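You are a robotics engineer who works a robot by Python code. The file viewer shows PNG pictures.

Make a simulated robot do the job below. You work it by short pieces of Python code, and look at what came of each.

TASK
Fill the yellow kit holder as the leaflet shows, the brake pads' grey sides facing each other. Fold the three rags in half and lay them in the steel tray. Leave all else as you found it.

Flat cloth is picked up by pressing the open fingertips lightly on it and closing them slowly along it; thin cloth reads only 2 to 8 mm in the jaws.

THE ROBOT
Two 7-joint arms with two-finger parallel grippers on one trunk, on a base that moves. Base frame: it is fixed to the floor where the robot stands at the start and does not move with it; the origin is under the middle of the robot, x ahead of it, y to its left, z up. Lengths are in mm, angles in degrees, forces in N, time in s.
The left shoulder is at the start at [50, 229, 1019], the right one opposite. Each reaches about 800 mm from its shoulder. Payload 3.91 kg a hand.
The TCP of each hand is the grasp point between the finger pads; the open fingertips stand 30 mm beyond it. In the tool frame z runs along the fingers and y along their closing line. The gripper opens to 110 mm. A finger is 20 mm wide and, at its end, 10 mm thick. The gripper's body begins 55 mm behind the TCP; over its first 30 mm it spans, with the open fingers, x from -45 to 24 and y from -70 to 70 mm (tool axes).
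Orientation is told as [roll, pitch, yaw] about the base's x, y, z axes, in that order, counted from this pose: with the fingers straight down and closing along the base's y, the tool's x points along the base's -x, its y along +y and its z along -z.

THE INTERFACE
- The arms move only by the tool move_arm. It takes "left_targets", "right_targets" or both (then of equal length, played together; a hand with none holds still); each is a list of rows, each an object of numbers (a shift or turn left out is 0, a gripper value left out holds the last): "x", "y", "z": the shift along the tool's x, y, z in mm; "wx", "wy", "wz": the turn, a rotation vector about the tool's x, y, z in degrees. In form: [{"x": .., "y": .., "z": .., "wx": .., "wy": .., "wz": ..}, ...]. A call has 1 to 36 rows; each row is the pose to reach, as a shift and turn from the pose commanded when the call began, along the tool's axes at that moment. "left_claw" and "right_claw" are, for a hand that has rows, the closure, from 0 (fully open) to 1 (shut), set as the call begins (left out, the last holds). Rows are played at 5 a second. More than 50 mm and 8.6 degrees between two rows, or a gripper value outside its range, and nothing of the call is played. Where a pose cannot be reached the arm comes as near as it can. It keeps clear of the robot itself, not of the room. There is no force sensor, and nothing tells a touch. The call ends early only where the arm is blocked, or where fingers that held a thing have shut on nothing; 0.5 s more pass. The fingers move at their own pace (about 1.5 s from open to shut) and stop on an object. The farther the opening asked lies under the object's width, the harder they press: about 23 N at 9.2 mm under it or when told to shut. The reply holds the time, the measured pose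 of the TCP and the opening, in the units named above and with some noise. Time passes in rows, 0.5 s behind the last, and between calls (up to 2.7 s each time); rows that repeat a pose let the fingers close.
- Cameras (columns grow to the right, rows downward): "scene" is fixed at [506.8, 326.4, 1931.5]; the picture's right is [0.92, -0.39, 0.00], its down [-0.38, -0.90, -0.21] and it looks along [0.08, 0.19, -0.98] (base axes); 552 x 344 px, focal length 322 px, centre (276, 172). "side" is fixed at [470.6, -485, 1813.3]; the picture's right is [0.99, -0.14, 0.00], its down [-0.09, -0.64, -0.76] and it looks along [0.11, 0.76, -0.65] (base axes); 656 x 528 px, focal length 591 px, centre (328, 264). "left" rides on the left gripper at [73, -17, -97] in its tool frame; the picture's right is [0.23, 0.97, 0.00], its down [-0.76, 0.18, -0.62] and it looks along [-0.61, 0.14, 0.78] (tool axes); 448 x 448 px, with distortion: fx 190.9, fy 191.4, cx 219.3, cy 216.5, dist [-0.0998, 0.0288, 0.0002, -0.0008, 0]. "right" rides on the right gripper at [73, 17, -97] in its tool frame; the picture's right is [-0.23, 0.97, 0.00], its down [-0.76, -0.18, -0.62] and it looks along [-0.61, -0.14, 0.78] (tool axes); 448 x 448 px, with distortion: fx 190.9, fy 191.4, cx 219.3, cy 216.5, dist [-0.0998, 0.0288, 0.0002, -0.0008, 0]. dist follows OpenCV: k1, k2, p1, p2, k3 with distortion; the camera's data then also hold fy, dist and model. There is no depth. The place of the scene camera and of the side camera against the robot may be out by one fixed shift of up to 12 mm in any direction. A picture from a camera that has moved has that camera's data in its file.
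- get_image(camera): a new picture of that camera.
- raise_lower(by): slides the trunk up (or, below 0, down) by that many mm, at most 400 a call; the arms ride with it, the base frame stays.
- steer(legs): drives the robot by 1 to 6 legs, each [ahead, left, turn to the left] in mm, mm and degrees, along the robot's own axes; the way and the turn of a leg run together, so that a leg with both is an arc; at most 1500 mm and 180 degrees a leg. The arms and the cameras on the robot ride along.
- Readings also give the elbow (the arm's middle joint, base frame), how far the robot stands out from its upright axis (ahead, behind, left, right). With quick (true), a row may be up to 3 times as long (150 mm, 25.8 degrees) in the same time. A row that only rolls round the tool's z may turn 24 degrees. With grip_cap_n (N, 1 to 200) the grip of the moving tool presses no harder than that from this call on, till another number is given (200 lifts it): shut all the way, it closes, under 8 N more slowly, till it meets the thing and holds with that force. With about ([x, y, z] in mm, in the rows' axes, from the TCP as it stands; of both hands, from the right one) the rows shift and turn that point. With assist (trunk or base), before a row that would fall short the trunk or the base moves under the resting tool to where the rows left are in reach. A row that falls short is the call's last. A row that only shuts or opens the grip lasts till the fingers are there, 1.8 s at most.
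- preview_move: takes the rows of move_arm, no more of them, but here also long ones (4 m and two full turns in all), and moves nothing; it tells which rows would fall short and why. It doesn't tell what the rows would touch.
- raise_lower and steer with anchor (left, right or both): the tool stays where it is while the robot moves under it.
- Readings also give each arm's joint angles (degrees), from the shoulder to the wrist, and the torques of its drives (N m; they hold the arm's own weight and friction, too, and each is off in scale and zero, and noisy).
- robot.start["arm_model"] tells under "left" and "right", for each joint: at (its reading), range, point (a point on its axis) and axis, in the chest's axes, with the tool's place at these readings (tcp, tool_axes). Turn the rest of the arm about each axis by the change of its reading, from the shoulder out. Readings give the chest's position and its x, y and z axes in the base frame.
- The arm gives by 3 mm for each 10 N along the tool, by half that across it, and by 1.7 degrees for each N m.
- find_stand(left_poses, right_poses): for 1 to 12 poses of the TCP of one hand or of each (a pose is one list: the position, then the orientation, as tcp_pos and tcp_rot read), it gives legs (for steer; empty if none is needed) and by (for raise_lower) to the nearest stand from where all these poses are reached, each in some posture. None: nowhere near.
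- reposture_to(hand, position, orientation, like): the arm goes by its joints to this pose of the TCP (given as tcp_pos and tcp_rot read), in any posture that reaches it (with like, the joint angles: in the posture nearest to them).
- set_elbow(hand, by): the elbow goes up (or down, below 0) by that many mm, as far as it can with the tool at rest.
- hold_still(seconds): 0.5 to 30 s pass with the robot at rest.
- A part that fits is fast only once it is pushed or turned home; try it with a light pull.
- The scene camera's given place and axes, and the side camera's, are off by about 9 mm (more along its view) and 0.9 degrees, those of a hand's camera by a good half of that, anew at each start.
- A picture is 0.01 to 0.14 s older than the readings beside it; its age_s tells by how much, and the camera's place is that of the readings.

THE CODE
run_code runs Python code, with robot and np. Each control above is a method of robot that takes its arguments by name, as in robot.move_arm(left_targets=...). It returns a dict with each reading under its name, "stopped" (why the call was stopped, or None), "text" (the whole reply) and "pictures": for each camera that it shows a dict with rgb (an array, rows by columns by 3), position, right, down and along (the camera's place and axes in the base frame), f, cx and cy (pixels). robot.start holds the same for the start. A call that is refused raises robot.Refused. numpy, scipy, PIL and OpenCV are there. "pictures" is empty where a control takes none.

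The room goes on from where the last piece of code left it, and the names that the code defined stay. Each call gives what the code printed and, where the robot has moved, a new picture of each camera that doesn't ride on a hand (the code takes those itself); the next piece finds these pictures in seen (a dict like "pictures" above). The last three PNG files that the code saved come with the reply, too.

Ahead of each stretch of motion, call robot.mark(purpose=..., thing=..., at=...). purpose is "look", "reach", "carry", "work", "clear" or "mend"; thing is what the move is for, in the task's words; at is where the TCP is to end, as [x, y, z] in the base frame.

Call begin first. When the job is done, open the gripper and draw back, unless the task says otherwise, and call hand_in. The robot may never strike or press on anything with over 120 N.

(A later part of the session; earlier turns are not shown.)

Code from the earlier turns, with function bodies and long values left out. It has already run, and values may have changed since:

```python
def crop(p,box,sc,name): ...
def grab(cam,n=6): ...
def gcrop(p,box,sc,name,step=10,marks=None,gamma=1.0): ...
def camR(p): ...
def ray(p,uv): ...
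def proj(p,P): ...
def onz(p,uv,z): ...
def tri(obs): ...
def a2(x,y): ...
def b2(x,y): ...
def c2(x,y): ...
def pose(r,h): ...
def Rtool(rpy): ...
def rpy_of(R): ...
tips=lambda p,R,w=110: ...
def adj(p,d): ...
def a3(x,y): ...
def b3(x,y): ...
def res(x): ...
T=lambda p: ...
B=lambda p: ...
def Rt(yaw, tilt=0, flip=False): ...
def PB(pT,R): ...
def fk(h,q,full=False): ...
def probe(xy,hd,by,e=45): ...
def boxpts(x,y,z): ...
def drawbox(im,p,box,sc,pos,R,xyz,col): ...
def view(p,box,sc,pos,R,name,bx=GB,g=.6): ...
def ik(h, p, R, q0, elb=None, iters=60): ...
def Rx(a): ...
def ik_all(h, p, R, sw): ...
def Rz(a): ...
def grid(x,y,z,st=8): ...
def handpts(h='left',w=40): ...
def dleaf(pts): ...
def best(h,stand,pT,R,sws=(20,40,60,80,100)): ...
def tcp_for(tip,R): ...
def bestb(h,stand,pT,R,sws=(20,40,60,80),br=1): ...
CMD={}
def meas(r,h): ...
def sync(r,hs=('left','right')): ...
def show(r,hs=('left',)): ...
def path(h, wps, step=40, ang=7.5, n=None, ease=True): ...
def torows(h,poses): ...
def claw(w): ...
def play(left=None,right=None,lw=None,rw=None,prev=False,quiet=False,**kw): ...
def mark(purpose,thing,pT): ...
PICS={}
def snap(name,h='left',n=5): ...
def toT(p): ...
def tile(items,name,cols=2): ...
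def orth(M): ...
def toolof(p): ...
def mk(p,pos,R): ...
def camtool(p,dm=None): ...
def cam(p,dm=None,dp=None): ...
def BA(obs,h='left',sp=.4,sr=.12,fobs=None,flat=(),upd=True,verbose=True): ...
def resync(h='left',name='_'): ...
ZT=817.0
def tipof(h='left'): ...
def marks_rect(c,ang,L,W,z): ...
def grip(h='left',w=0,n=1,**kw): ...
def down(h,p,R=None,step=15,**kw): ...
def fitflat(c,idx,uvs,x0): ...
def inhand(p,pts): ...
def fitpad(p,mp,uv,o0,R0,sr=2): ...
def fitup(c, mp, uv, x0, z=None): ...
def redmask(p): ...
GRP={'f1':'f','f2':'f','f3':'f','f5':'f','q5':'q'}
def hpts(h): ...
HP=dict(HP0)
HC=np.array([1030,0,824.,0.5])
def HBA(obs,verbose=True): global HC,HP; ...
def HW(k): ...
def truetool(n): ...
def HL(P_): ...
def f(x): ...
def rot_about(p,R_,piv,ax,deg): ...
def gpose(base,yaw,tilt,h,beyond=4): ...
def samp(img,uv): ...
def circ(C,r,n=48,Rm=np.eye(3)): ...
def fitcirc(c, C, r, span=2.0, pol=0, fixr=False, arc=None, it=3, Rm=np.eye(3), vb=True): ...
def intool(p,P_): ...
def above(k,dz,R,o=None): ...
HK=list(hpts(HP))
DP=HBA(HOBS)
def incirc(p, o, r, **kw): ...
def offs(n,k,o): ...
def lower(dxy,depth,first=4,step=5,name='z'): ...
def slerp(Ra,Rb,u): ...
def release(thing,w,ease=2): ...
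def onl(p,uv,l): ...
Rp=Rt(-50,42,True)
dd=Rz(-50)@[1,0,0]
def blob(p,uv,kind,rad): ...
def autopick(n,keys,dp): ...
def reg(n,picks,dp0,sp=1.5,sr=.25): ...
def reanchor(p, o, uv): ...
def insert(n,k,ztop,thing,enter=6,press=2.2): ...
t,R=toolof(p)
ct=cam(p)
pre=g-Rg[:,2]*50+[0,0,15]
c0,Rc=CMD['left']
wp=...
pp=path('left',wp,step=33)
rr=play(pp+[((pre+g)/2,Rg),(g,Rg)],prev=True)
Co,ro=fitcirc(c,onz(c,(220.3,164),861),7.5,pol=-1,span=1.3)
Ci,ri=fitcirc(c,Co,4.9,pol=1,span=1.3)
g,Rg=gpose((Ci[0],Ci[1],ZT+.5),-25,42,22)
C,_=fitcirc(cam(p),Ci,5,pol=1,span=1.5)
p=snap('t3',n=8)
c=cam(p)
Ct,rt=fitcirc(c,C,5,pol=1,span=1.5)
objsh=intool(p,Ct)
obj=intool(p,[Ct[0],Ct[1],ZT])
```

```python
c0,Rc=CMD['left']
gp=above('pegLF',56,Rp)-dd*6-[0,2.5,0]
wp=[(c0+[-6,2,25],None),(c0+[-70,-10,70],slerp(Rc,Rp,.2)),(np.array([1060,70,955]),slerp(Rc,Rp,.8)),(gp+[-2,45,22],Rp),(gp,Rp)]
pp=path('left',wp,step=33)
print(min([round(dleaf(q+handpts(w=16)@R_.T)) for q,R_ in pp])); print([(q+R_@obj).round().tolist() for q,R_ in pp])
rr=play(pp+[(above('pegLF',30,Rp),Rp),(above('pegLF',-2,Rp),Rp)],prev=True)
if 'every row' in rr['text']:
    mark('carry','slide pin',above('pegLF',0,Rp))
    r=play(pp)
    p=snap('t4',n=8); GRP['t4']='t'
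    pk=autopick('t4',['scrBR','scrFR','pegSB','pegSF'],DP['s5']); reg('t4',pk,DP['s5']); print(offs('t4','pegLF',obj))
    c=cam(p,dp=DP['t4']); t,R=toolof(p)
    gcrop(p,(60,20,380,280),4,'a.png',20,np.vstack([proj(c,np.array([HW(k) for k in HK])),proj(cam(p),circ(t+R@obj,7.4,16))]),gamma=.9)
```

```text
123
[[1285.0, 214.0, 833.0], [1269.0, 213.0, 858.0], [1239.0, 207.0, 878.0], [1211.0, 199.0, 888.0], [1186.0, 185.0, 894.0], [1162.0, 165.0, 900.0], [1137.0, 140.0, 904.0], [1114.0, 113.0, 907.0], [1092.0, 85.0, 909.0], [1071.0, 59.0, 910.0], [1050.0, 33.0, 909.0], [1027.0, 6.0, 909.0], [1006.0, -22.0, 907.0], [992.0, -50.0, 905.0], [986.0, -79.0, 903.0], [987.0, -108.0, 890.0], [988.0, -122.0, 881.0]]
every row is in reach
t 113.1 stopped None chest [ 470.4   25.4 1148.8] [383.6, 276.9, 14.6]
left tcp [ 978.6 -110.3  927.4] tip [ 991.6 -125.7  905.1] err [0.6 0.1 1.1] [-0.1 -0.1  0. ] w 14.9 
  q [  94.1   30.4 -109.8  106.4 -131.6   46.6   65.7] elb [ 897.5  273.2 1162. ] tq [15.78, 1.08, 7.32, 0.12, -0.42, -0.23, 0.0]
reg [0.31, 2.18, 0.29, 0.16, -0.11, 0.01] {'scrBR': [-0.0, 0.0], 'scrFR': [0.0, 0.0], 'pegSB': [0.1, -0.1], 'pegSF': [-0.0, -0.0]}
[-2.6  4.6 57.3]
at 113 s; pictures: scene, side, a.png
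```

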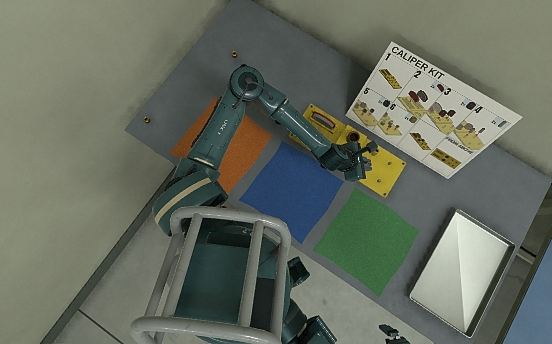

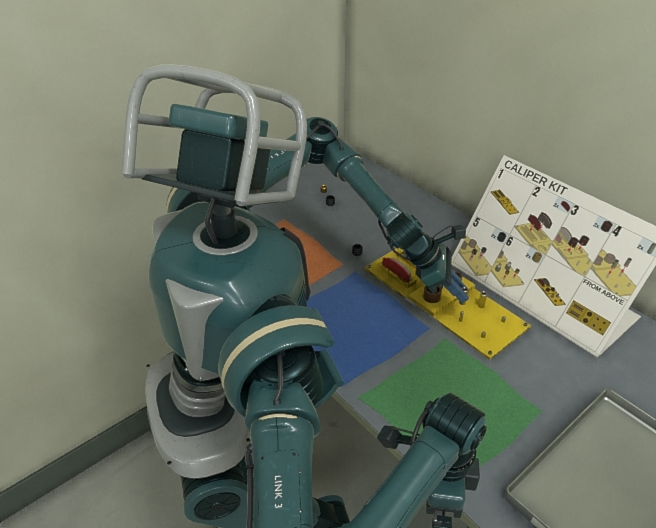

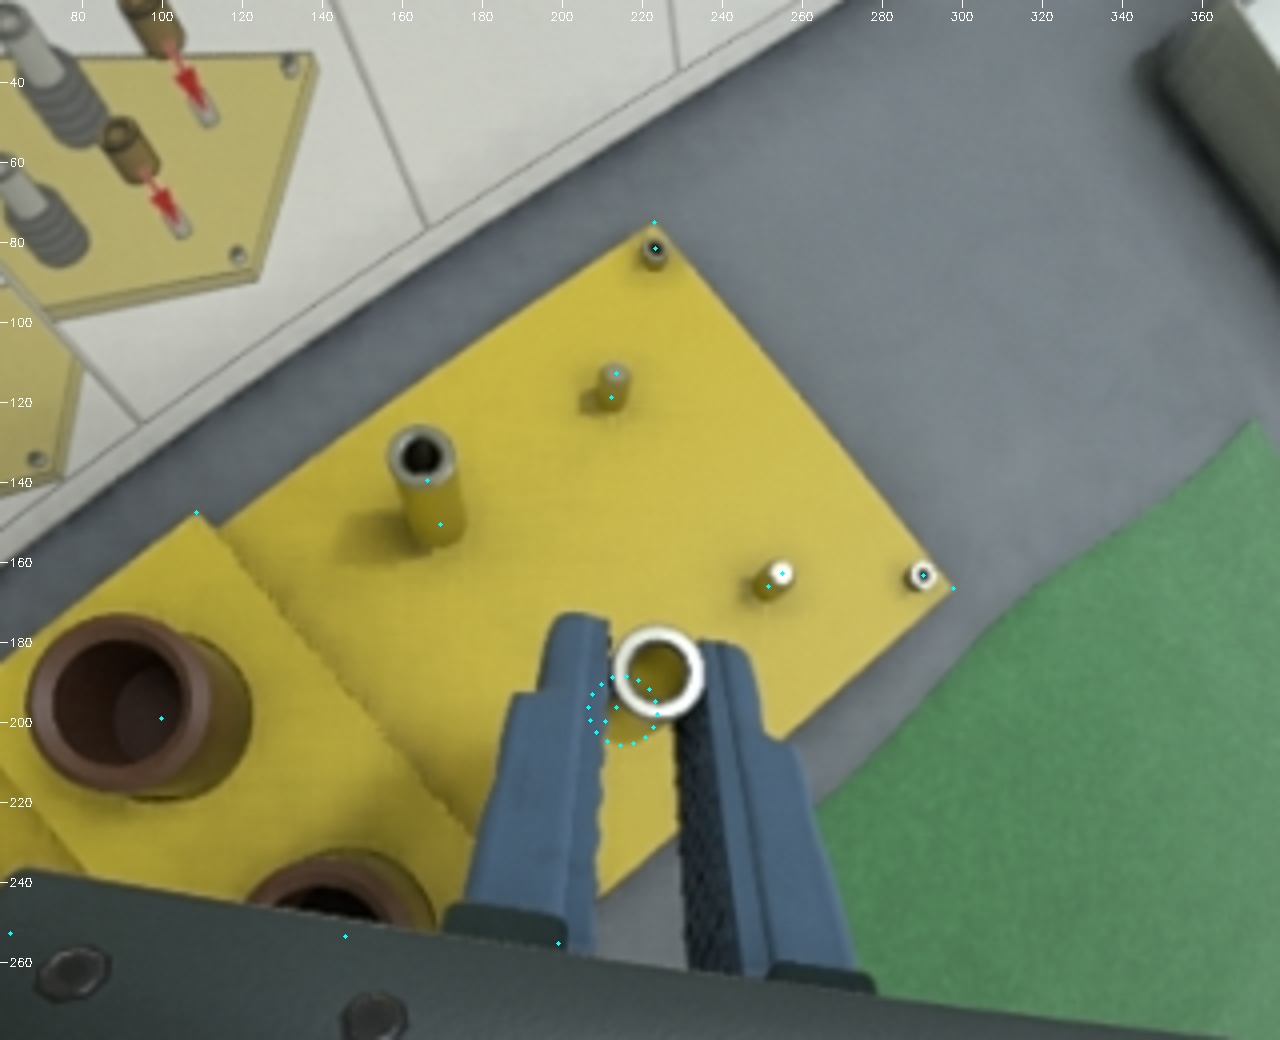

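```python
def hover(n,k,z,n2,keys):
    e=offs(n,k,obj); c0,Rc=CMD['left']; tg=c0-Rz(HC[3])@(e-[0,0,z]); h=c0[2]-tg[2]
    r=play(path('left',[(tg+[0,0,h*.4],None),(tg,None)],step=11),quiet=True)
    p=snap(n2,n=8); reg(n2,autopick(n2,keys,DP[n]),DP[n],sp=.5,sr=.12); e=offs(n2,k,obj); print('hover',e); return e
e=hover('t4','pegLF',HP['zp']+6,'t5',['scrBR','scrFR','pegSB','pegSF'])
assert np.abs(e[:2]).max()<2
p,ok=insert('t5','pegLF',HP['zp'],'slide pin')
t,R=toolof(p); ct=cam(p)
tile([(p,(180,150,260,230),7.5,proj(ct,circ(t+R@objsh,7.4,16)),.9),(grab('side',6),(430,265,510,345),7.5,None,.9)],'a.png')
```

```text
reg [0.3, 2.39, 0.31, 0.18, -0.1, 0.02] {'scrBR': [-0.1, 0.1], 'scrFR': [0.1, 0.0], 'pegSB': [0.1, -0.1], 'pegSF': [-0.0, 0.1]}
hover [ 0.1  0.4 35.2]
t 115.5 stopped None chest [ 470.5   25.5 1148.7] [383.6, 276.9, 14.6]
left tcp [ 981.2 -115.   892.9] tip [ 994.1 -130.4  870.6] err [0.6 0.4 0.9] [0.1 0.1 0.1] w 14.9 
  q [  89.1   28.8 -110.1  103.1 -136.4   45.2   66.9] elb [ 898.4  263.9 1137.8] tq [16.23, -0.08, 7.6, -0.56, -0.46, -0.34, -0.02]
moved [ -0.2  -0.3 -12.5] give [0.7 0.4 0.7]
now [-0.2  0.2 22.6]
t 116.8 stopped None chest [ 469.8   25.6 1152.2] [383.6, 276.9, 14.6]
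left tcp [ 981.3 -114.9  871.3] tip [ 994.3 -130.3  849.1] err [0.7 0.5 4.1] [-0.1 -0.2  0.1] w 14.9 
  q [  85.9   28.1 -110.9  101.1 -140.7   43.7   68.7] elb [ 897.6  261.1 1125. ] tq [13.52, -0.14, 5.52, -0.33, -0.09, -0.3, -0.05]
end [-0.2  0.3  1.2] give [0.5 0.7 4. ]
at 117 s; pictures: scene, side, a.png
```

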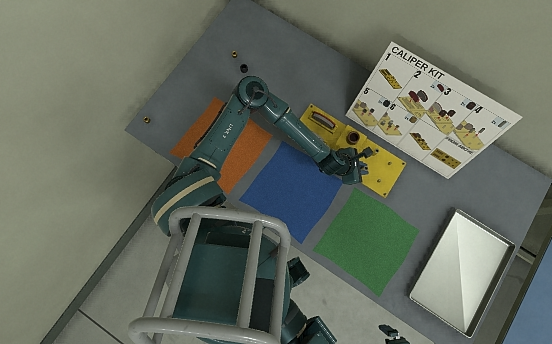

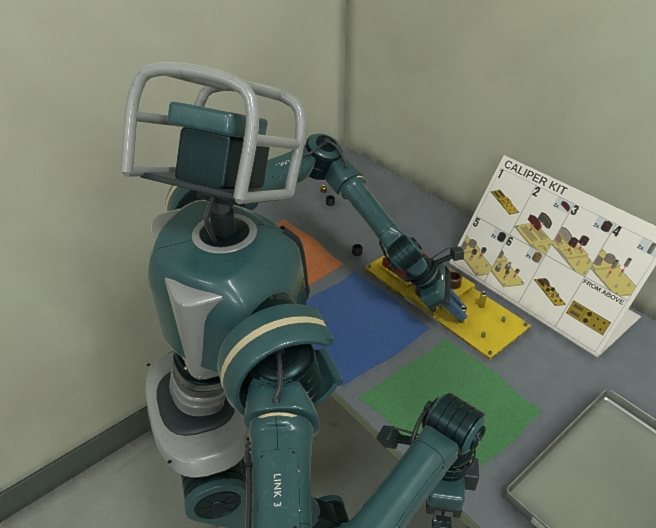

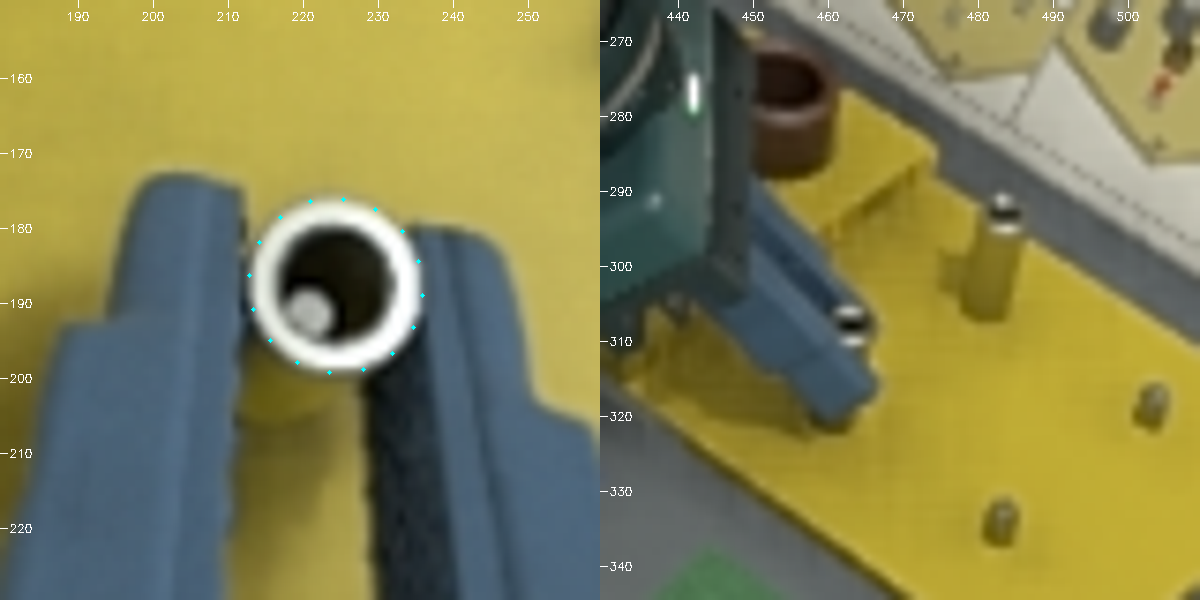

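```python
g,Rg=gpose((984.5,218.7,ZT+.5),-45,35,11,3); pre=g+[0,0,58]
c0,Rc=CMD['left']
wp=[(c0-Rc[:,2]*22+[0,0,32],None),(np.array([965,0,948]),slerp(Rc,Rg,.4)),(pre+[-3,-55,32],Rg),(pre,Rg)]
pp=path('left',wp,step=33); print([(q+30*R_[:,2]).round().tolist() for q,R_ in pp])
rr=play(pp+[((pre+g)/2,Rg),(g,Rg)],prev=True)
if 'every row' in rr['text']:
    release('slide pin',44,ease=3)
    mark('reach','rubber boot',g)
    r=play(path('left',wp,step=33))
    p=snap('u1'); c=cam(p)
    Ci,ri=fitcirc(c,[984.5,218.7,842],8.8,pol=1,span=3.5,it=4)
    gcrop(p,(100,80,380,280),4,'a.png',20,proj(c,circ(Ci,ri,16)),gamma=.6)
```

```text
[[990.0, -129.0, 863.0], [985.0, -121.0, 891.0], [982.0, -104.0, 905.0], [979.0, -73.0, 916.0], [978.0, -38.0, 923.0], [978.0, -6.0, 925.0], [978.0, 25.0, 924.0], [979.0, 57.0, 924.0], [980.0, 89.0, 922.0], [982.0, 120.0, 921.0], [983.0, 150.0, 919.0], [984.0, 178.0, 914.0], [986.0, 204.0, 897.0], [987.0, 217.0, 886.0]]
every row is in reach
t 121.2 stopped None chest [ 470.5   25.1 1149.3] [383.6, 276.9, 14.6]
left tcp [974.3 228.1 912.6] tip [986.5 215.7 888.1] err [-0.1 -0.7  1.5] [-0.3 -0.1 -0.2] w 43.9 
  q [ 102.8   91.8 -119.3  122.7 -104.    41.3    7.9] elb [ 696.6  518.1 1142. ] tq [7.25, -1.09, 6.79, 1.15, -0.08, -0.36, 0.1]
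circle [984.33, 218.54, 842.0] r 8.88 rms 0.09 used 72
at 121 s; pictures: scene, side, a.png
```

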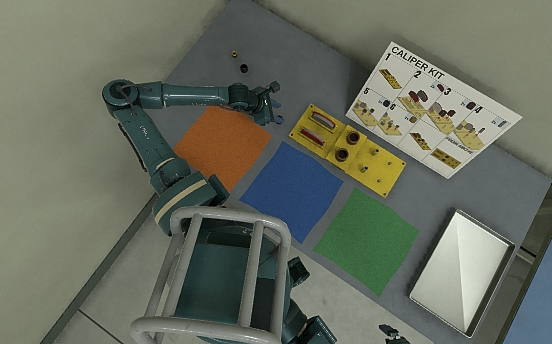

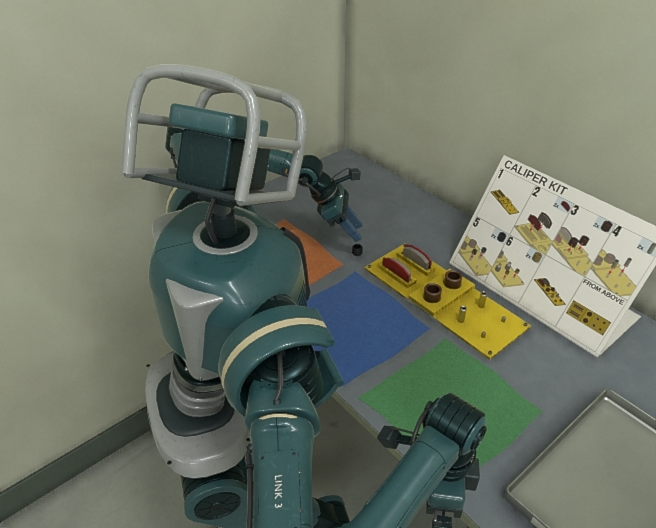

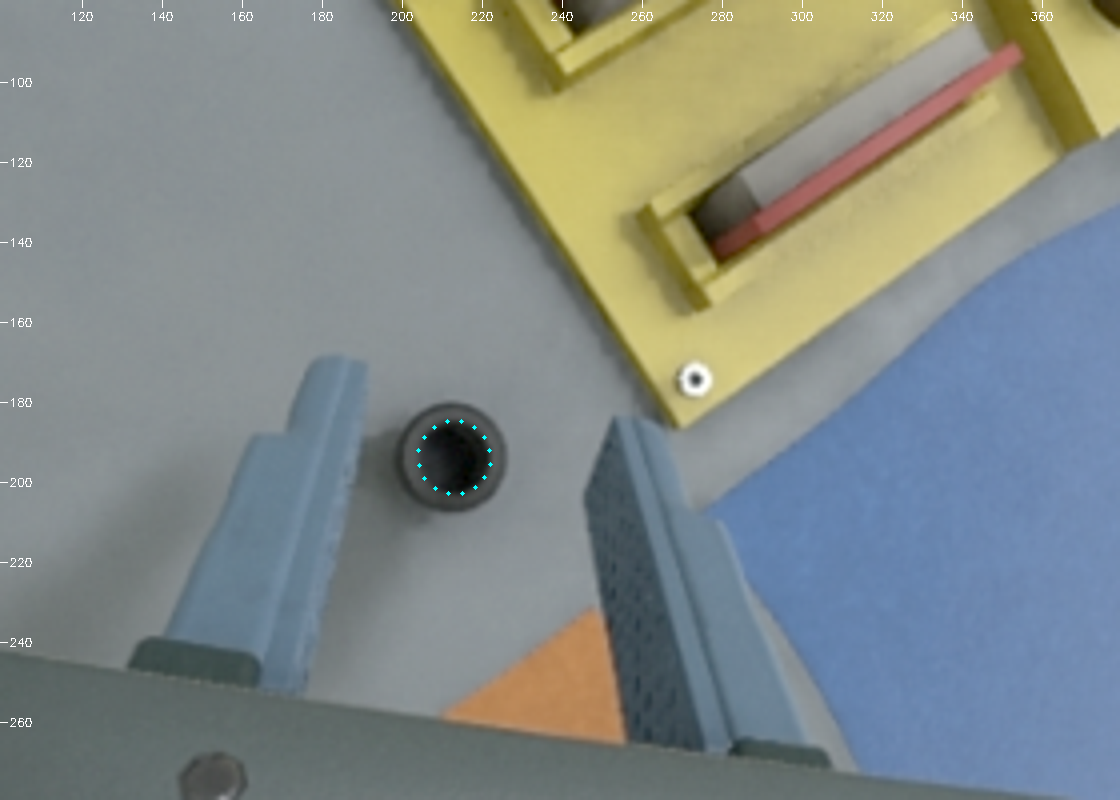

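```python
g,Rg=gpose((Ci[0],Ci[1],ZT+.5),-45,35,11,3)
r=play(path('left',[(g+[0,0,35],Rg),(g,Rg)],step=16))
p=snap('u2',n=4)
for z in(839,842,845): print(z); fitcirc(cam('u1'),[Ci[0],Ci[1],z],13.7,pol=1,span=1.5); C,_=fitcirc(cam(p),[Ci[0],Ci[1],z],13.7,pol=1,span=1.5)
assert abs(intool(p,C)[1])<2.5
r=grip(grip_cap_n=15)
p=snap('u3',n=8); c=cam(p)
Ct,rt=fitcirc(c,Ci,8.9,pol=1,span=1.5)
objsh=intool(p,Ct); obj=intool(p,[Ct[0],Ct[1],ZT]); print(obj,objsh)
tile([(PICS['u2'],(188,160,248,220),10,None,.5),(p,(188,160,248,220),10,proj(c,circ(Ct,rt,16)),.5)],'a.png')
```

```text
t 122.7 stopped None chest [ 470.6   25.2 1149.3] [383.6, 276.9, 14.6]
left tcp [973.8 227.8 853.8] tip [986.  215.5 829.3] err [-0.5 -0.8  0.7] [-0.3 -0.1 -0.2] w 43.9 
  q [  95.    87.1 -123.8  118.4 -113.1   30.    13.9] elb [ 719.4  509.4 1141. ] tq [7.05, 0.31, 5.99, 1.03, -0.12, -0.49, 0.08]
839
circle [984.46, 218.77, 839.0] r 13.74 rms 0.09 used 72
circle [983.85, 218.99, 839.0] r 13.75 rms 0.03 used 68
842
circle [984.52, 219.08, 842.0] r 13.53 rms 0.09 used 72
circle [983.95, 219.41, 842.0] r 13.42 rms 0.03 used 68
845
circle [984.58, 219.38, 845.0] r 13.32 rms 0.09 used 72
circle [984.04, 219.85, 845.0] r 13.11 rms 0.03 used 68
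t 124.2 stopped None chest [ 470.5   25.1 1149.3] [383.6, 276.9, 14.6]
left tcp [973.8 227.6 854.3] tip [986.  215.3 829.8] err [-0.5 -1.   1.2] [-0.3 -0.1  0.1] w 22.1 
  q [  95.    87.2 -123.7  118.6 -113.6   30.3   14.7] elb [ 718.5  509.7 1141. ] tq [7.21, -0.01, 6.24, 0.99, 0.0, -0.46, -0.01]
circle [984.76, 219.1, 842.0] r 9.17 rms 0.05 used 47
[-10.1  -1.8  38.7] [ 4.4 -1.7 18.3]
at 124 s; pictures: scene, side, a.png
```

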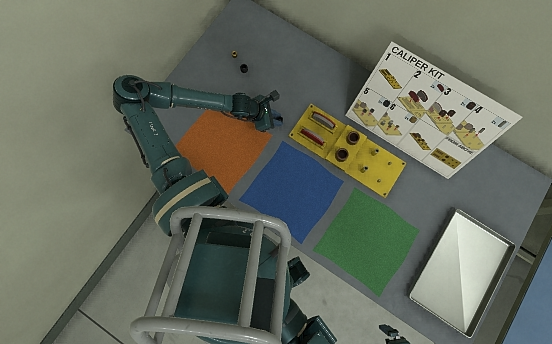

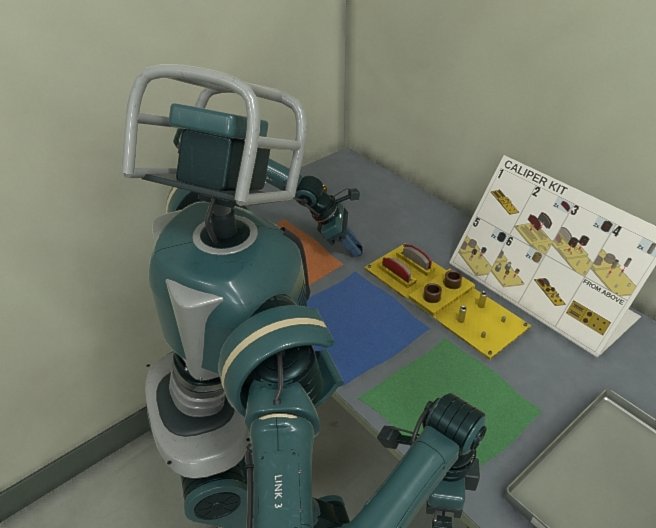

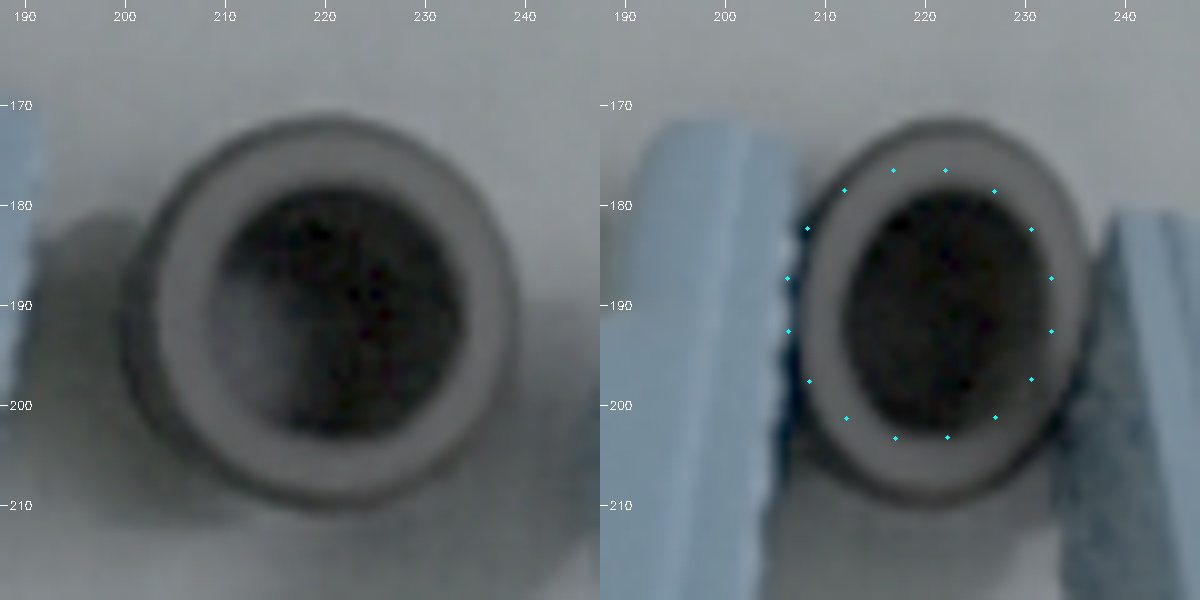

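```python
r=grip(n=2,grip_cap_n=3)
p=snap('u4',n=8); c=cam(p)
Ct,rt=fitcirc(c,[984,218.5,841],8.9,pol=1,span=1.3)
tile([(PICS['u2'],(188,160,248,220),10,None,.5),(p,(188,160,248,220),10,proj(c,circ(Ct,rt,16)),.5)],'a.png')
```

```text
t 125.0 stopped None chest [ 470.6   25.2 1149.3] [383.6, 276.9, 14.6]
left tcp [973.8 227.6 854.3] tip [986.  215.3 829.8] err [-0.5 -1.   1.2] [-0.3 -0.1  0.2] w 23.4 
  q [  95.    87.2 -123.7  118.7 -113.6   30.3   14.7] elb [ 718.5  509.7 1141. ] tq [7.35, -0.02, 6.17, 1.34, -0.05, -0.4, 0.03]
circle [983.19, 217.72, 841.0] r 8.4 rms 0.26 used 68
at 125 s; pictures: scene, side, a.png
```

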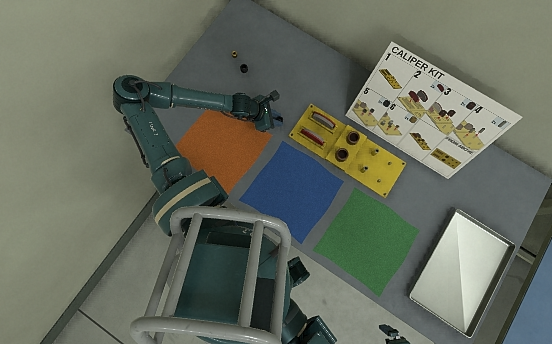

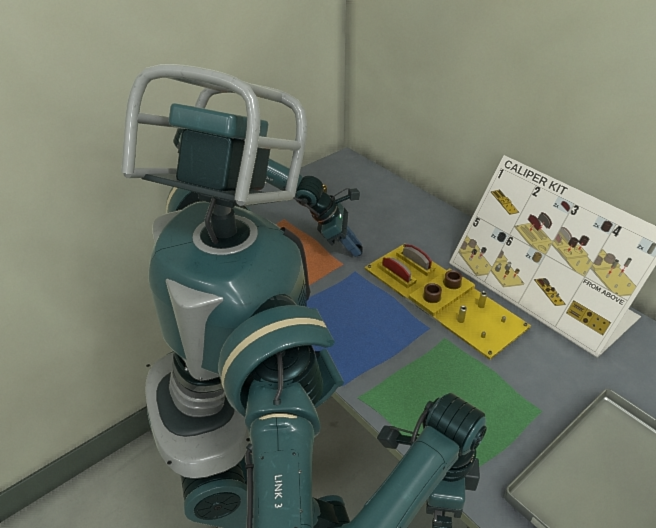

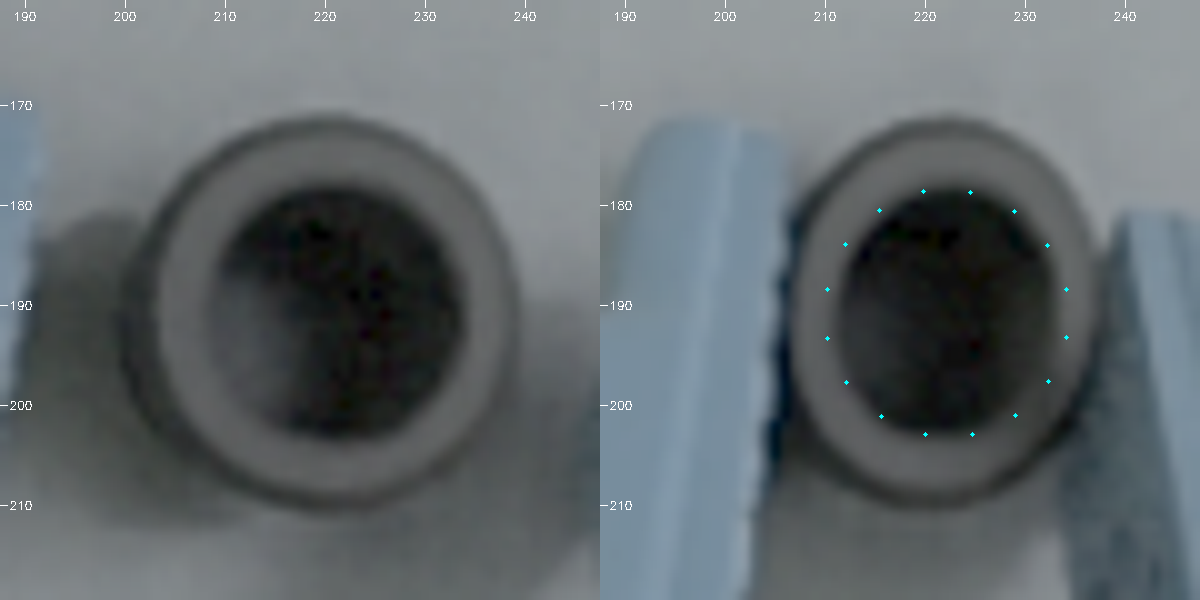

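```python
r=grip(w=26.3,n=1)
p=snap('u5',n=8); c=cam(p)
Ct,rt=fitcirc(c,[983.3,217.8,841],8.8,pol=1,span=1.3)
tile([(PICS['u2'],(188,160,248,220),10,None,.5),(p,(188,160,248,220),10,proj(c,circ(Ct,rt,16)),.5)],'a.png')
```

```text
t 126.0 stopped None chest [ 470.5   25.1 1149.3] [383.6, 276.9, 14.6]
left tcp [973.8 227.6 854.4] tip [986.  215.3 829.9] err [-0.5 -1.   1.3] [-0.3 -0.1  0.2] w 26.1 
  q [  95.    87.2 -123.7  118.7 -113.6   30.3   14.7] elb [ 718.5  509.7 1141. ] tq [7.43, -0.26, 6.3, 1.3, -0.06, -0.39, 0.02]
circle [983.19, 217.58, 841.0] r 8.74 rms 0.12 used 72
at 126 s; pictures: scene, side, a.png
```

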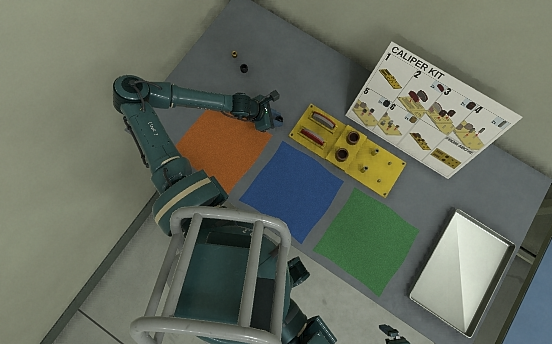

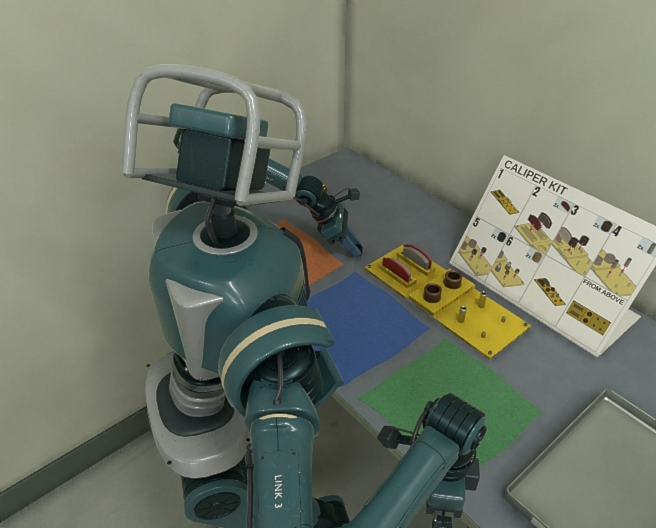

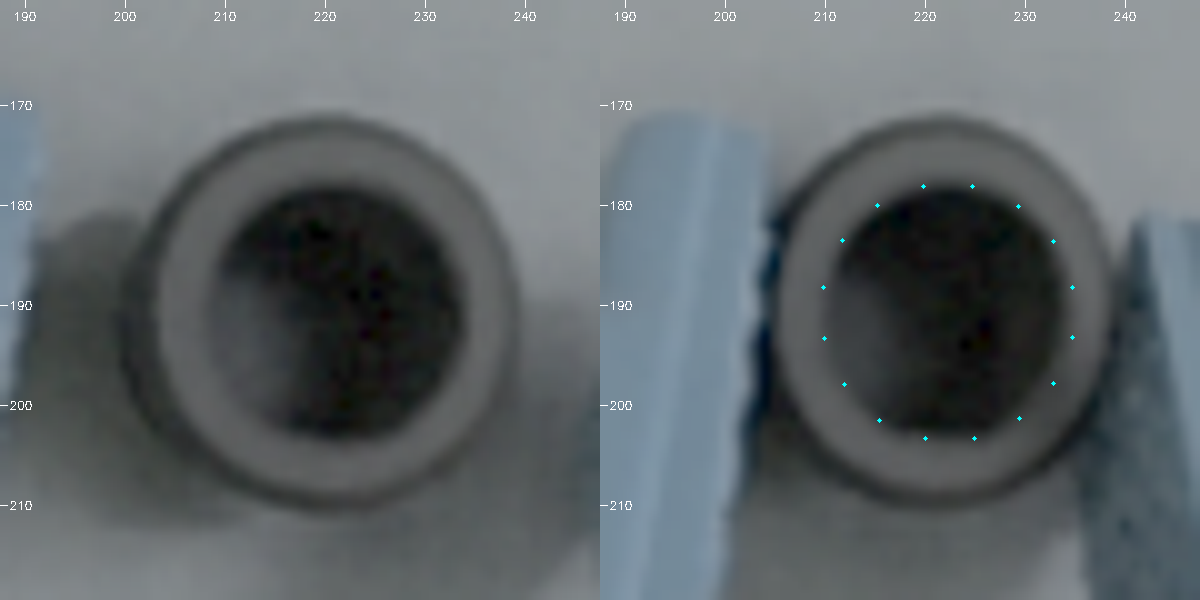

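```python
objsh=intool(p,Ct); obj=intool(p,[Ct[0],Ct[1],ZT]); print(obj,objsh)
c0,Rc=CMD['left']; Rp=Rt(-50,35,True)
mark('carry','rubber boot',above('pegLB',0,Rp))
r=down('left',c0+[0,0,24],step=10)
p=snap('u6',n=4); c=cam(p); t,R=toolof(p); C,rt=fitcirc(c,t+R@objsh,8.8,pol=1,span=1.3); print(intool(p,C))
tile([(PICS['u5'],(188,160,248,220),10,None,.5),(p,(188,160,248,220),10,proj(c,circ(C,rt,16)),.5)],'a.png')
```

```text
[-10.2   0.4  38.7] [ 3.7  0.4 19.1]
t 127.3 stopped None chest [ 470.6   25.2 1149.3] [383.6, 276.9, 14.6]
left tcp [974.1 228.2 878.5] tip [986.3 216.  854. ] err [-0.2 -0.3  1.4] [-0.3 -0.   0.1] w 26.1 
  q [  97.    89.4 -120.7  120.6 -109.4   34.8   11.5] elb [ 708.2  514.  1142. ] tq [7.2, -0.84, 6.51, 0.96, 0.02, -0.46, 0.03]
circle [983.51, 219.29, 864.79] r 9.21 rms 0.06 used 51
[ 2.8 -0.3 18.5]
at 127 s; pictures: scene, side, a.png
```

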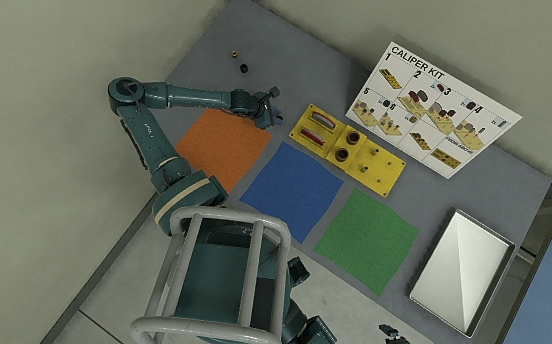

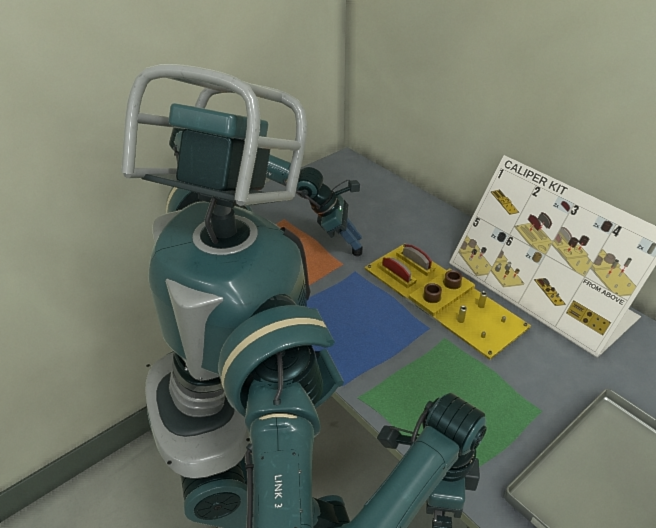

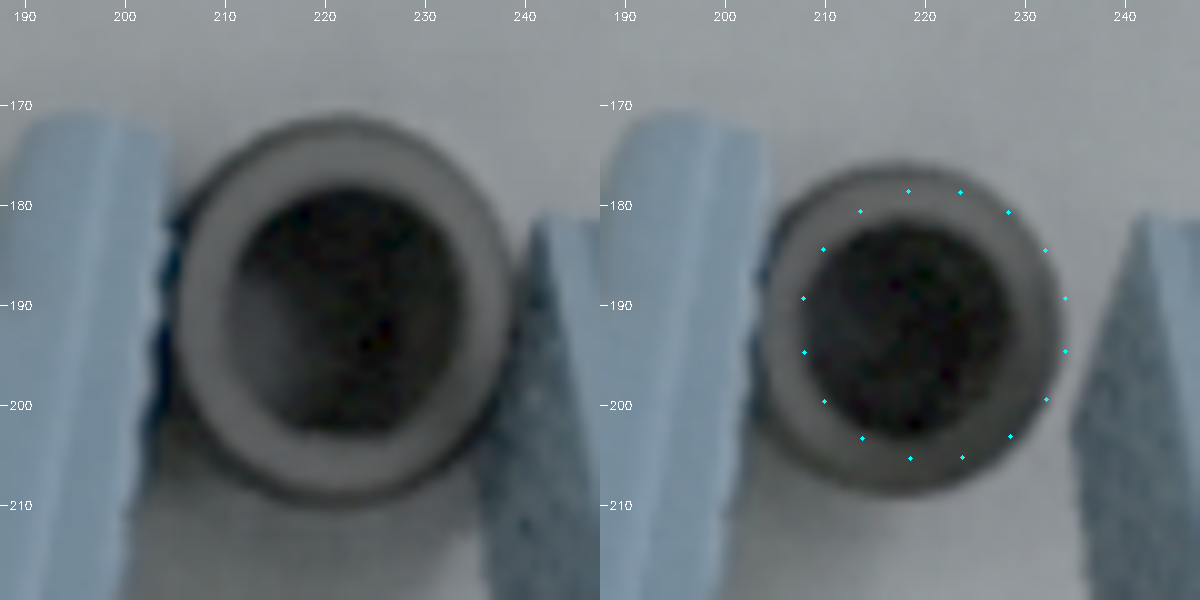

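```python
C,rt=fitcirc(c,[983.2,217.6,841],8.9,pol=1,span=1.5)
g,Rg=gpose((C[0]+.4,C[1]+.8,ZT),-45,35,11,3)
mark('mend','rubber boot',g)
r=play([(CMD['left'][0]+[0,0,-1],Rg)]*2+path('left',[(g,Rg)],step=10),lw=40)
r=grip(n=1,grip_cap_n=3)
p=snap('u7',n=8); c=cam(p)
Ct,rt=fitcirc(c,C,8.5,pol=1,span=1.5)
objsh=intool(p,Ct); obj=intool(p,[Ct[0],Ct[1],ZT]); print(obj,objsh)
tile([(p,(188,160,248,220),10,proj(c,circ(Ct,rt,16)),.5)],'a.png',1)
```

```text
circle [983.63, 217.94, 841.0] r 8.93 rms 0.1 used 72
t 129.1 stopped None chest [ 470.6   25.2 1149.3] [383.6, 276.9, 14.6]
left tcp [974.5 227.5 853.7] tip [986.8 215.3 829.2] err [ 0.5 -1.3  1.1] [-0.3 -0.   0.2] w 40.3 
  q [  93.6   87.  -122.4  118.4 -113.6   30.2   14.7] elb [ 719.4  509.2 1141. ] tq [7.04, -0.02, 6.15, 1.2, -0.11, -0.44, 0.07]
t 130.5 stopped None chest [ 470.5   25.1 1149.3] [383.6, 276.9, 14.6]
left tcp [974.2 228.4 853.7] tip [986.4 216.1 829.2] err [ 0.2 -0.4  1.1] [-0.3 -0.1  0.1] w 25.7 
  q [  93.6   87.2 -122.4  118.5 -113.5   30.2   14.6] elb [ 718.4  509.7 1141. ] tq [7.21, -0.34, 6.11, 1.2, -0.05, -0.38, 0.08]
circle [983.3, 218.09, 841.0] r 8.8 rms 0.1 used 72
[-9.8  0.4 37.7] [ 4.   0.5 18.2]
at 131 s; pictures: scene, side, a.png
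```

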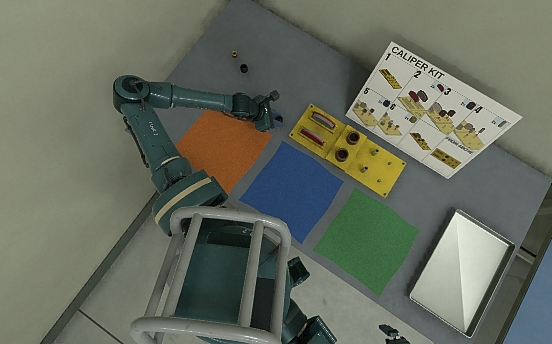

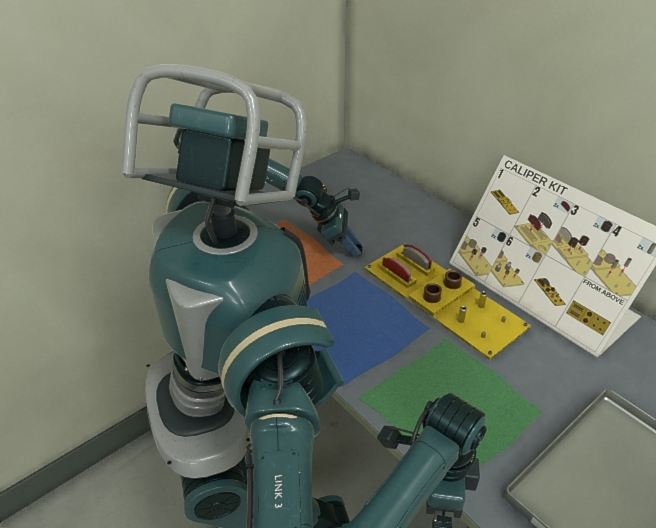

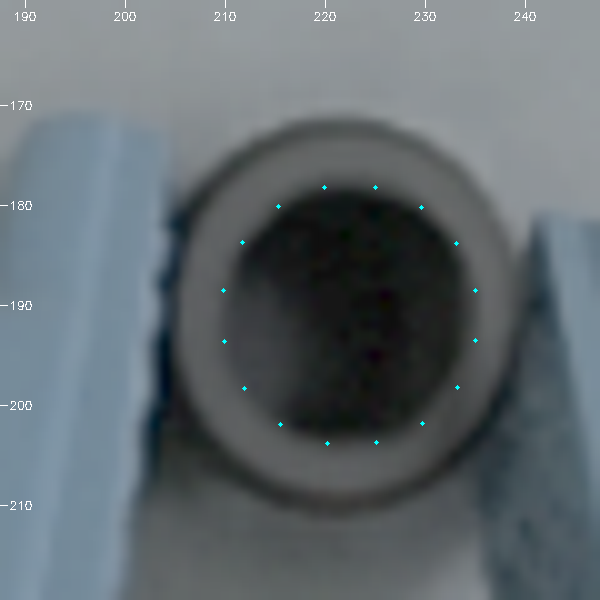

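```python
def held(p,r0,**kw):
    t,R=toolof(p); C,rt=fitcirc(cam(p),t+R@objsh,r0,pol=1,span=1.,**kw); o=intool(p,C); print('shift in hand',o-objsh); return np.linalg.norm(o-objsh)<.6 and abs(rt-r0)<.35,o
c0,Rc=CMD['left']
mark('carry','rubber boot',above('pegLB',0,Rp))
r=down('left',c0+[0,0,30],step=13)
p=snap('u8',n=4); ok,_=held(p,8.8)
tile([(p,(188,160,248,220),10,None,.5)],'b.png',1)
if ok:
    c0,Rc=CMD['left']; gp=above('pegLB',70,Rp)-dd*8-[0,2.5,0]
    wp=[(c0+[3,-15,42],None),(np.array([1015,60,950]),slerp(Rc,Rp,.6)),(gp+[-8,45,16],Rp),(gp,Rp)]
    pp=path('left',wp,step=30); print([(q+R_@obj).round().tolist() for q,R_ in pp])
    r=play(pp)
    p=snap('u9',n=8); held(p,8.8)
    pk=autopick('u9',['scrBR','scrFR','pegSB','pegSF'],DP['s5']); reg('u9',pk,DP['s5']); print(offs('u9','pegLB',obj))
    c=cam(p,dp=DP['u9']); gcrop(p,(100,80,380,280),4,'a.png',20,proj(c,np.array([HW(k) for k in HK])),gamma=.8)
```

```text
t 131.8 stopped None chest [ 470.6   25.2 1149.3] [383.6, 276.9, 14.6]
left tcp [974.1 228.3 883.8] tip [986.3 216.1 859.3] err [ 0.1 -0.4  1.2] [-0.3 -0.   0.2] w 24.8 
  q [  96.    89.9 -118.7  121.  -108.6   35.8   10.9] elb [ 706.1  514.4 1142. ] tq [7.67, 0.06, 6.54, 1.63, 0.0, -0.39, -0.04]
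circle [983.57, 218.91, 870.9] r 9.1 rms 0.12 used 71
shift in hand [-0.2 -0.7 -0.2]
at 132 s; pictures: scene, side, b.png
```

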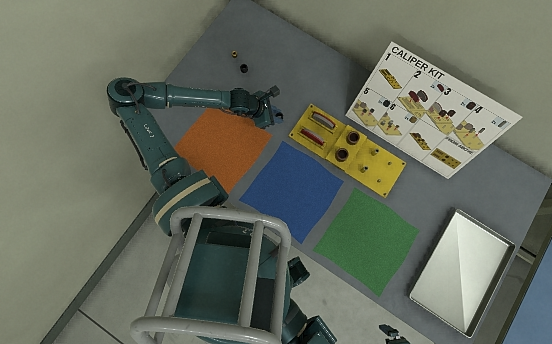

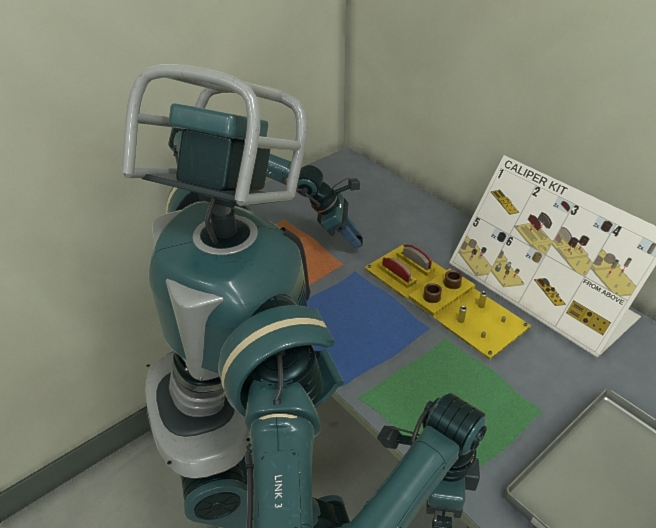

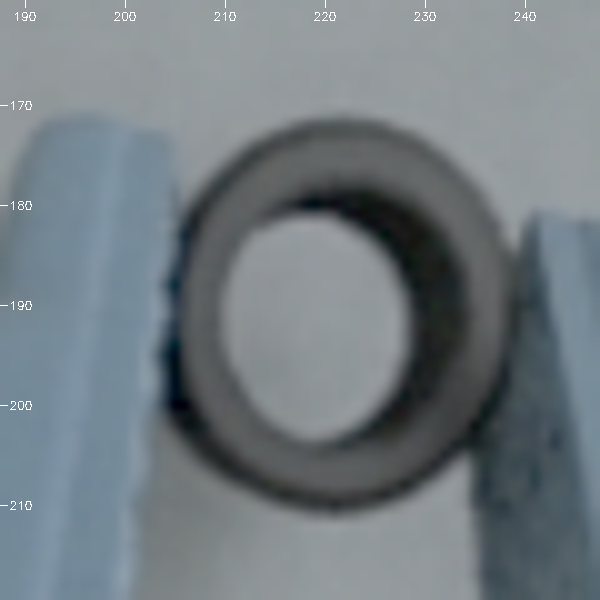

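```python
c0,Rc=CMD['left']; gp=above('pegLB',64,Rp)-dd*4-[0,2.5,0]
wp=[(c0+[3,-15,42],None),(np.array([1015,60,950]),slerp(Rc,Rp,.6)),(gp+[-8,45,20],Rp),(gp,Rp)]
pp=path('left',wp,step=32); print([(q+R_@obj).round().tolist() for q,R_ in pp])
r=play(pp)
p=snap('u9',n=8)
pk=autopick('u9',['scrBR','scrFR','pegSB','pegSF'],DP['s5']); reg('u9',pk,DP['s5']); print(offs('u9','pegLB',obj))
c=cam(p,dp=DP['u9']); gcrop(p,(100,80,380,280),4,'a.png',20,proj(c,np.array([HW(k) for k in HK])),gamma=.8)
t,R=toolof(p)
tile([(p,(188,160,248,220),10,proj(cam(p),np.vstack([circ(t+R@objsh,8.8,16),circ(t+R@obj,8.8,8)])),.6),(p,(188,160,248,220),10,proj(c,circ(HW('pegLB0')+[0,0,44],7.4,16)),.6)],'b.png')
```

```text
[[984.0, 215.0, 863.0], [986.0, 204.0, 888.0], [990.0, 185.0, 896.0], [997.0, 159.0, 903.0], [1005.0, 127.0, 908.0], [1013.0, 94.0, 912.0], [1021.0, 61.0, 913.0], [1028.0, 32.0, 913.0], [1036.0, 3.0, 913.0], [1043.0, -27.0, 912.0], [1050.0, -55.0, 911.0], [1056.0, -84.0, 908.0], [1061.0, -110.0, 897.0], [1063.0, -124.0, 889.0]]
t 135.7 stopped None chest [ 470.5   25.  1148.9] [383.6, 276.9, 14.6]
left tcp [1055.6 -112.6  926.6] tip [1066.7 -125.8  902. ] err [0.6 0.4 1.1] [-0.1  0.1  0.2] w 24.8 
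  q [  92.5   26.2 -105.7   85.4 -107.8   45.7   38. ] elb [ 900.   249.8 1155.8] tq [17.67, 1.21, 7.22, -0.38, -0.26, -0.4, 0.11]
reg [0.56, 2.32, 0.11, 0.14, -0.04, 0.02] {'scrBR': [-0.0, 0.1], 'scrFR': [0.1, 0.0], 'pegSB': [0.0, -0.1], 'pegSF': [-0.1, -0.0]}
[-1.4  3.7 64.8]
at 136 s; pictures: scene, side, a.png, b.png
```

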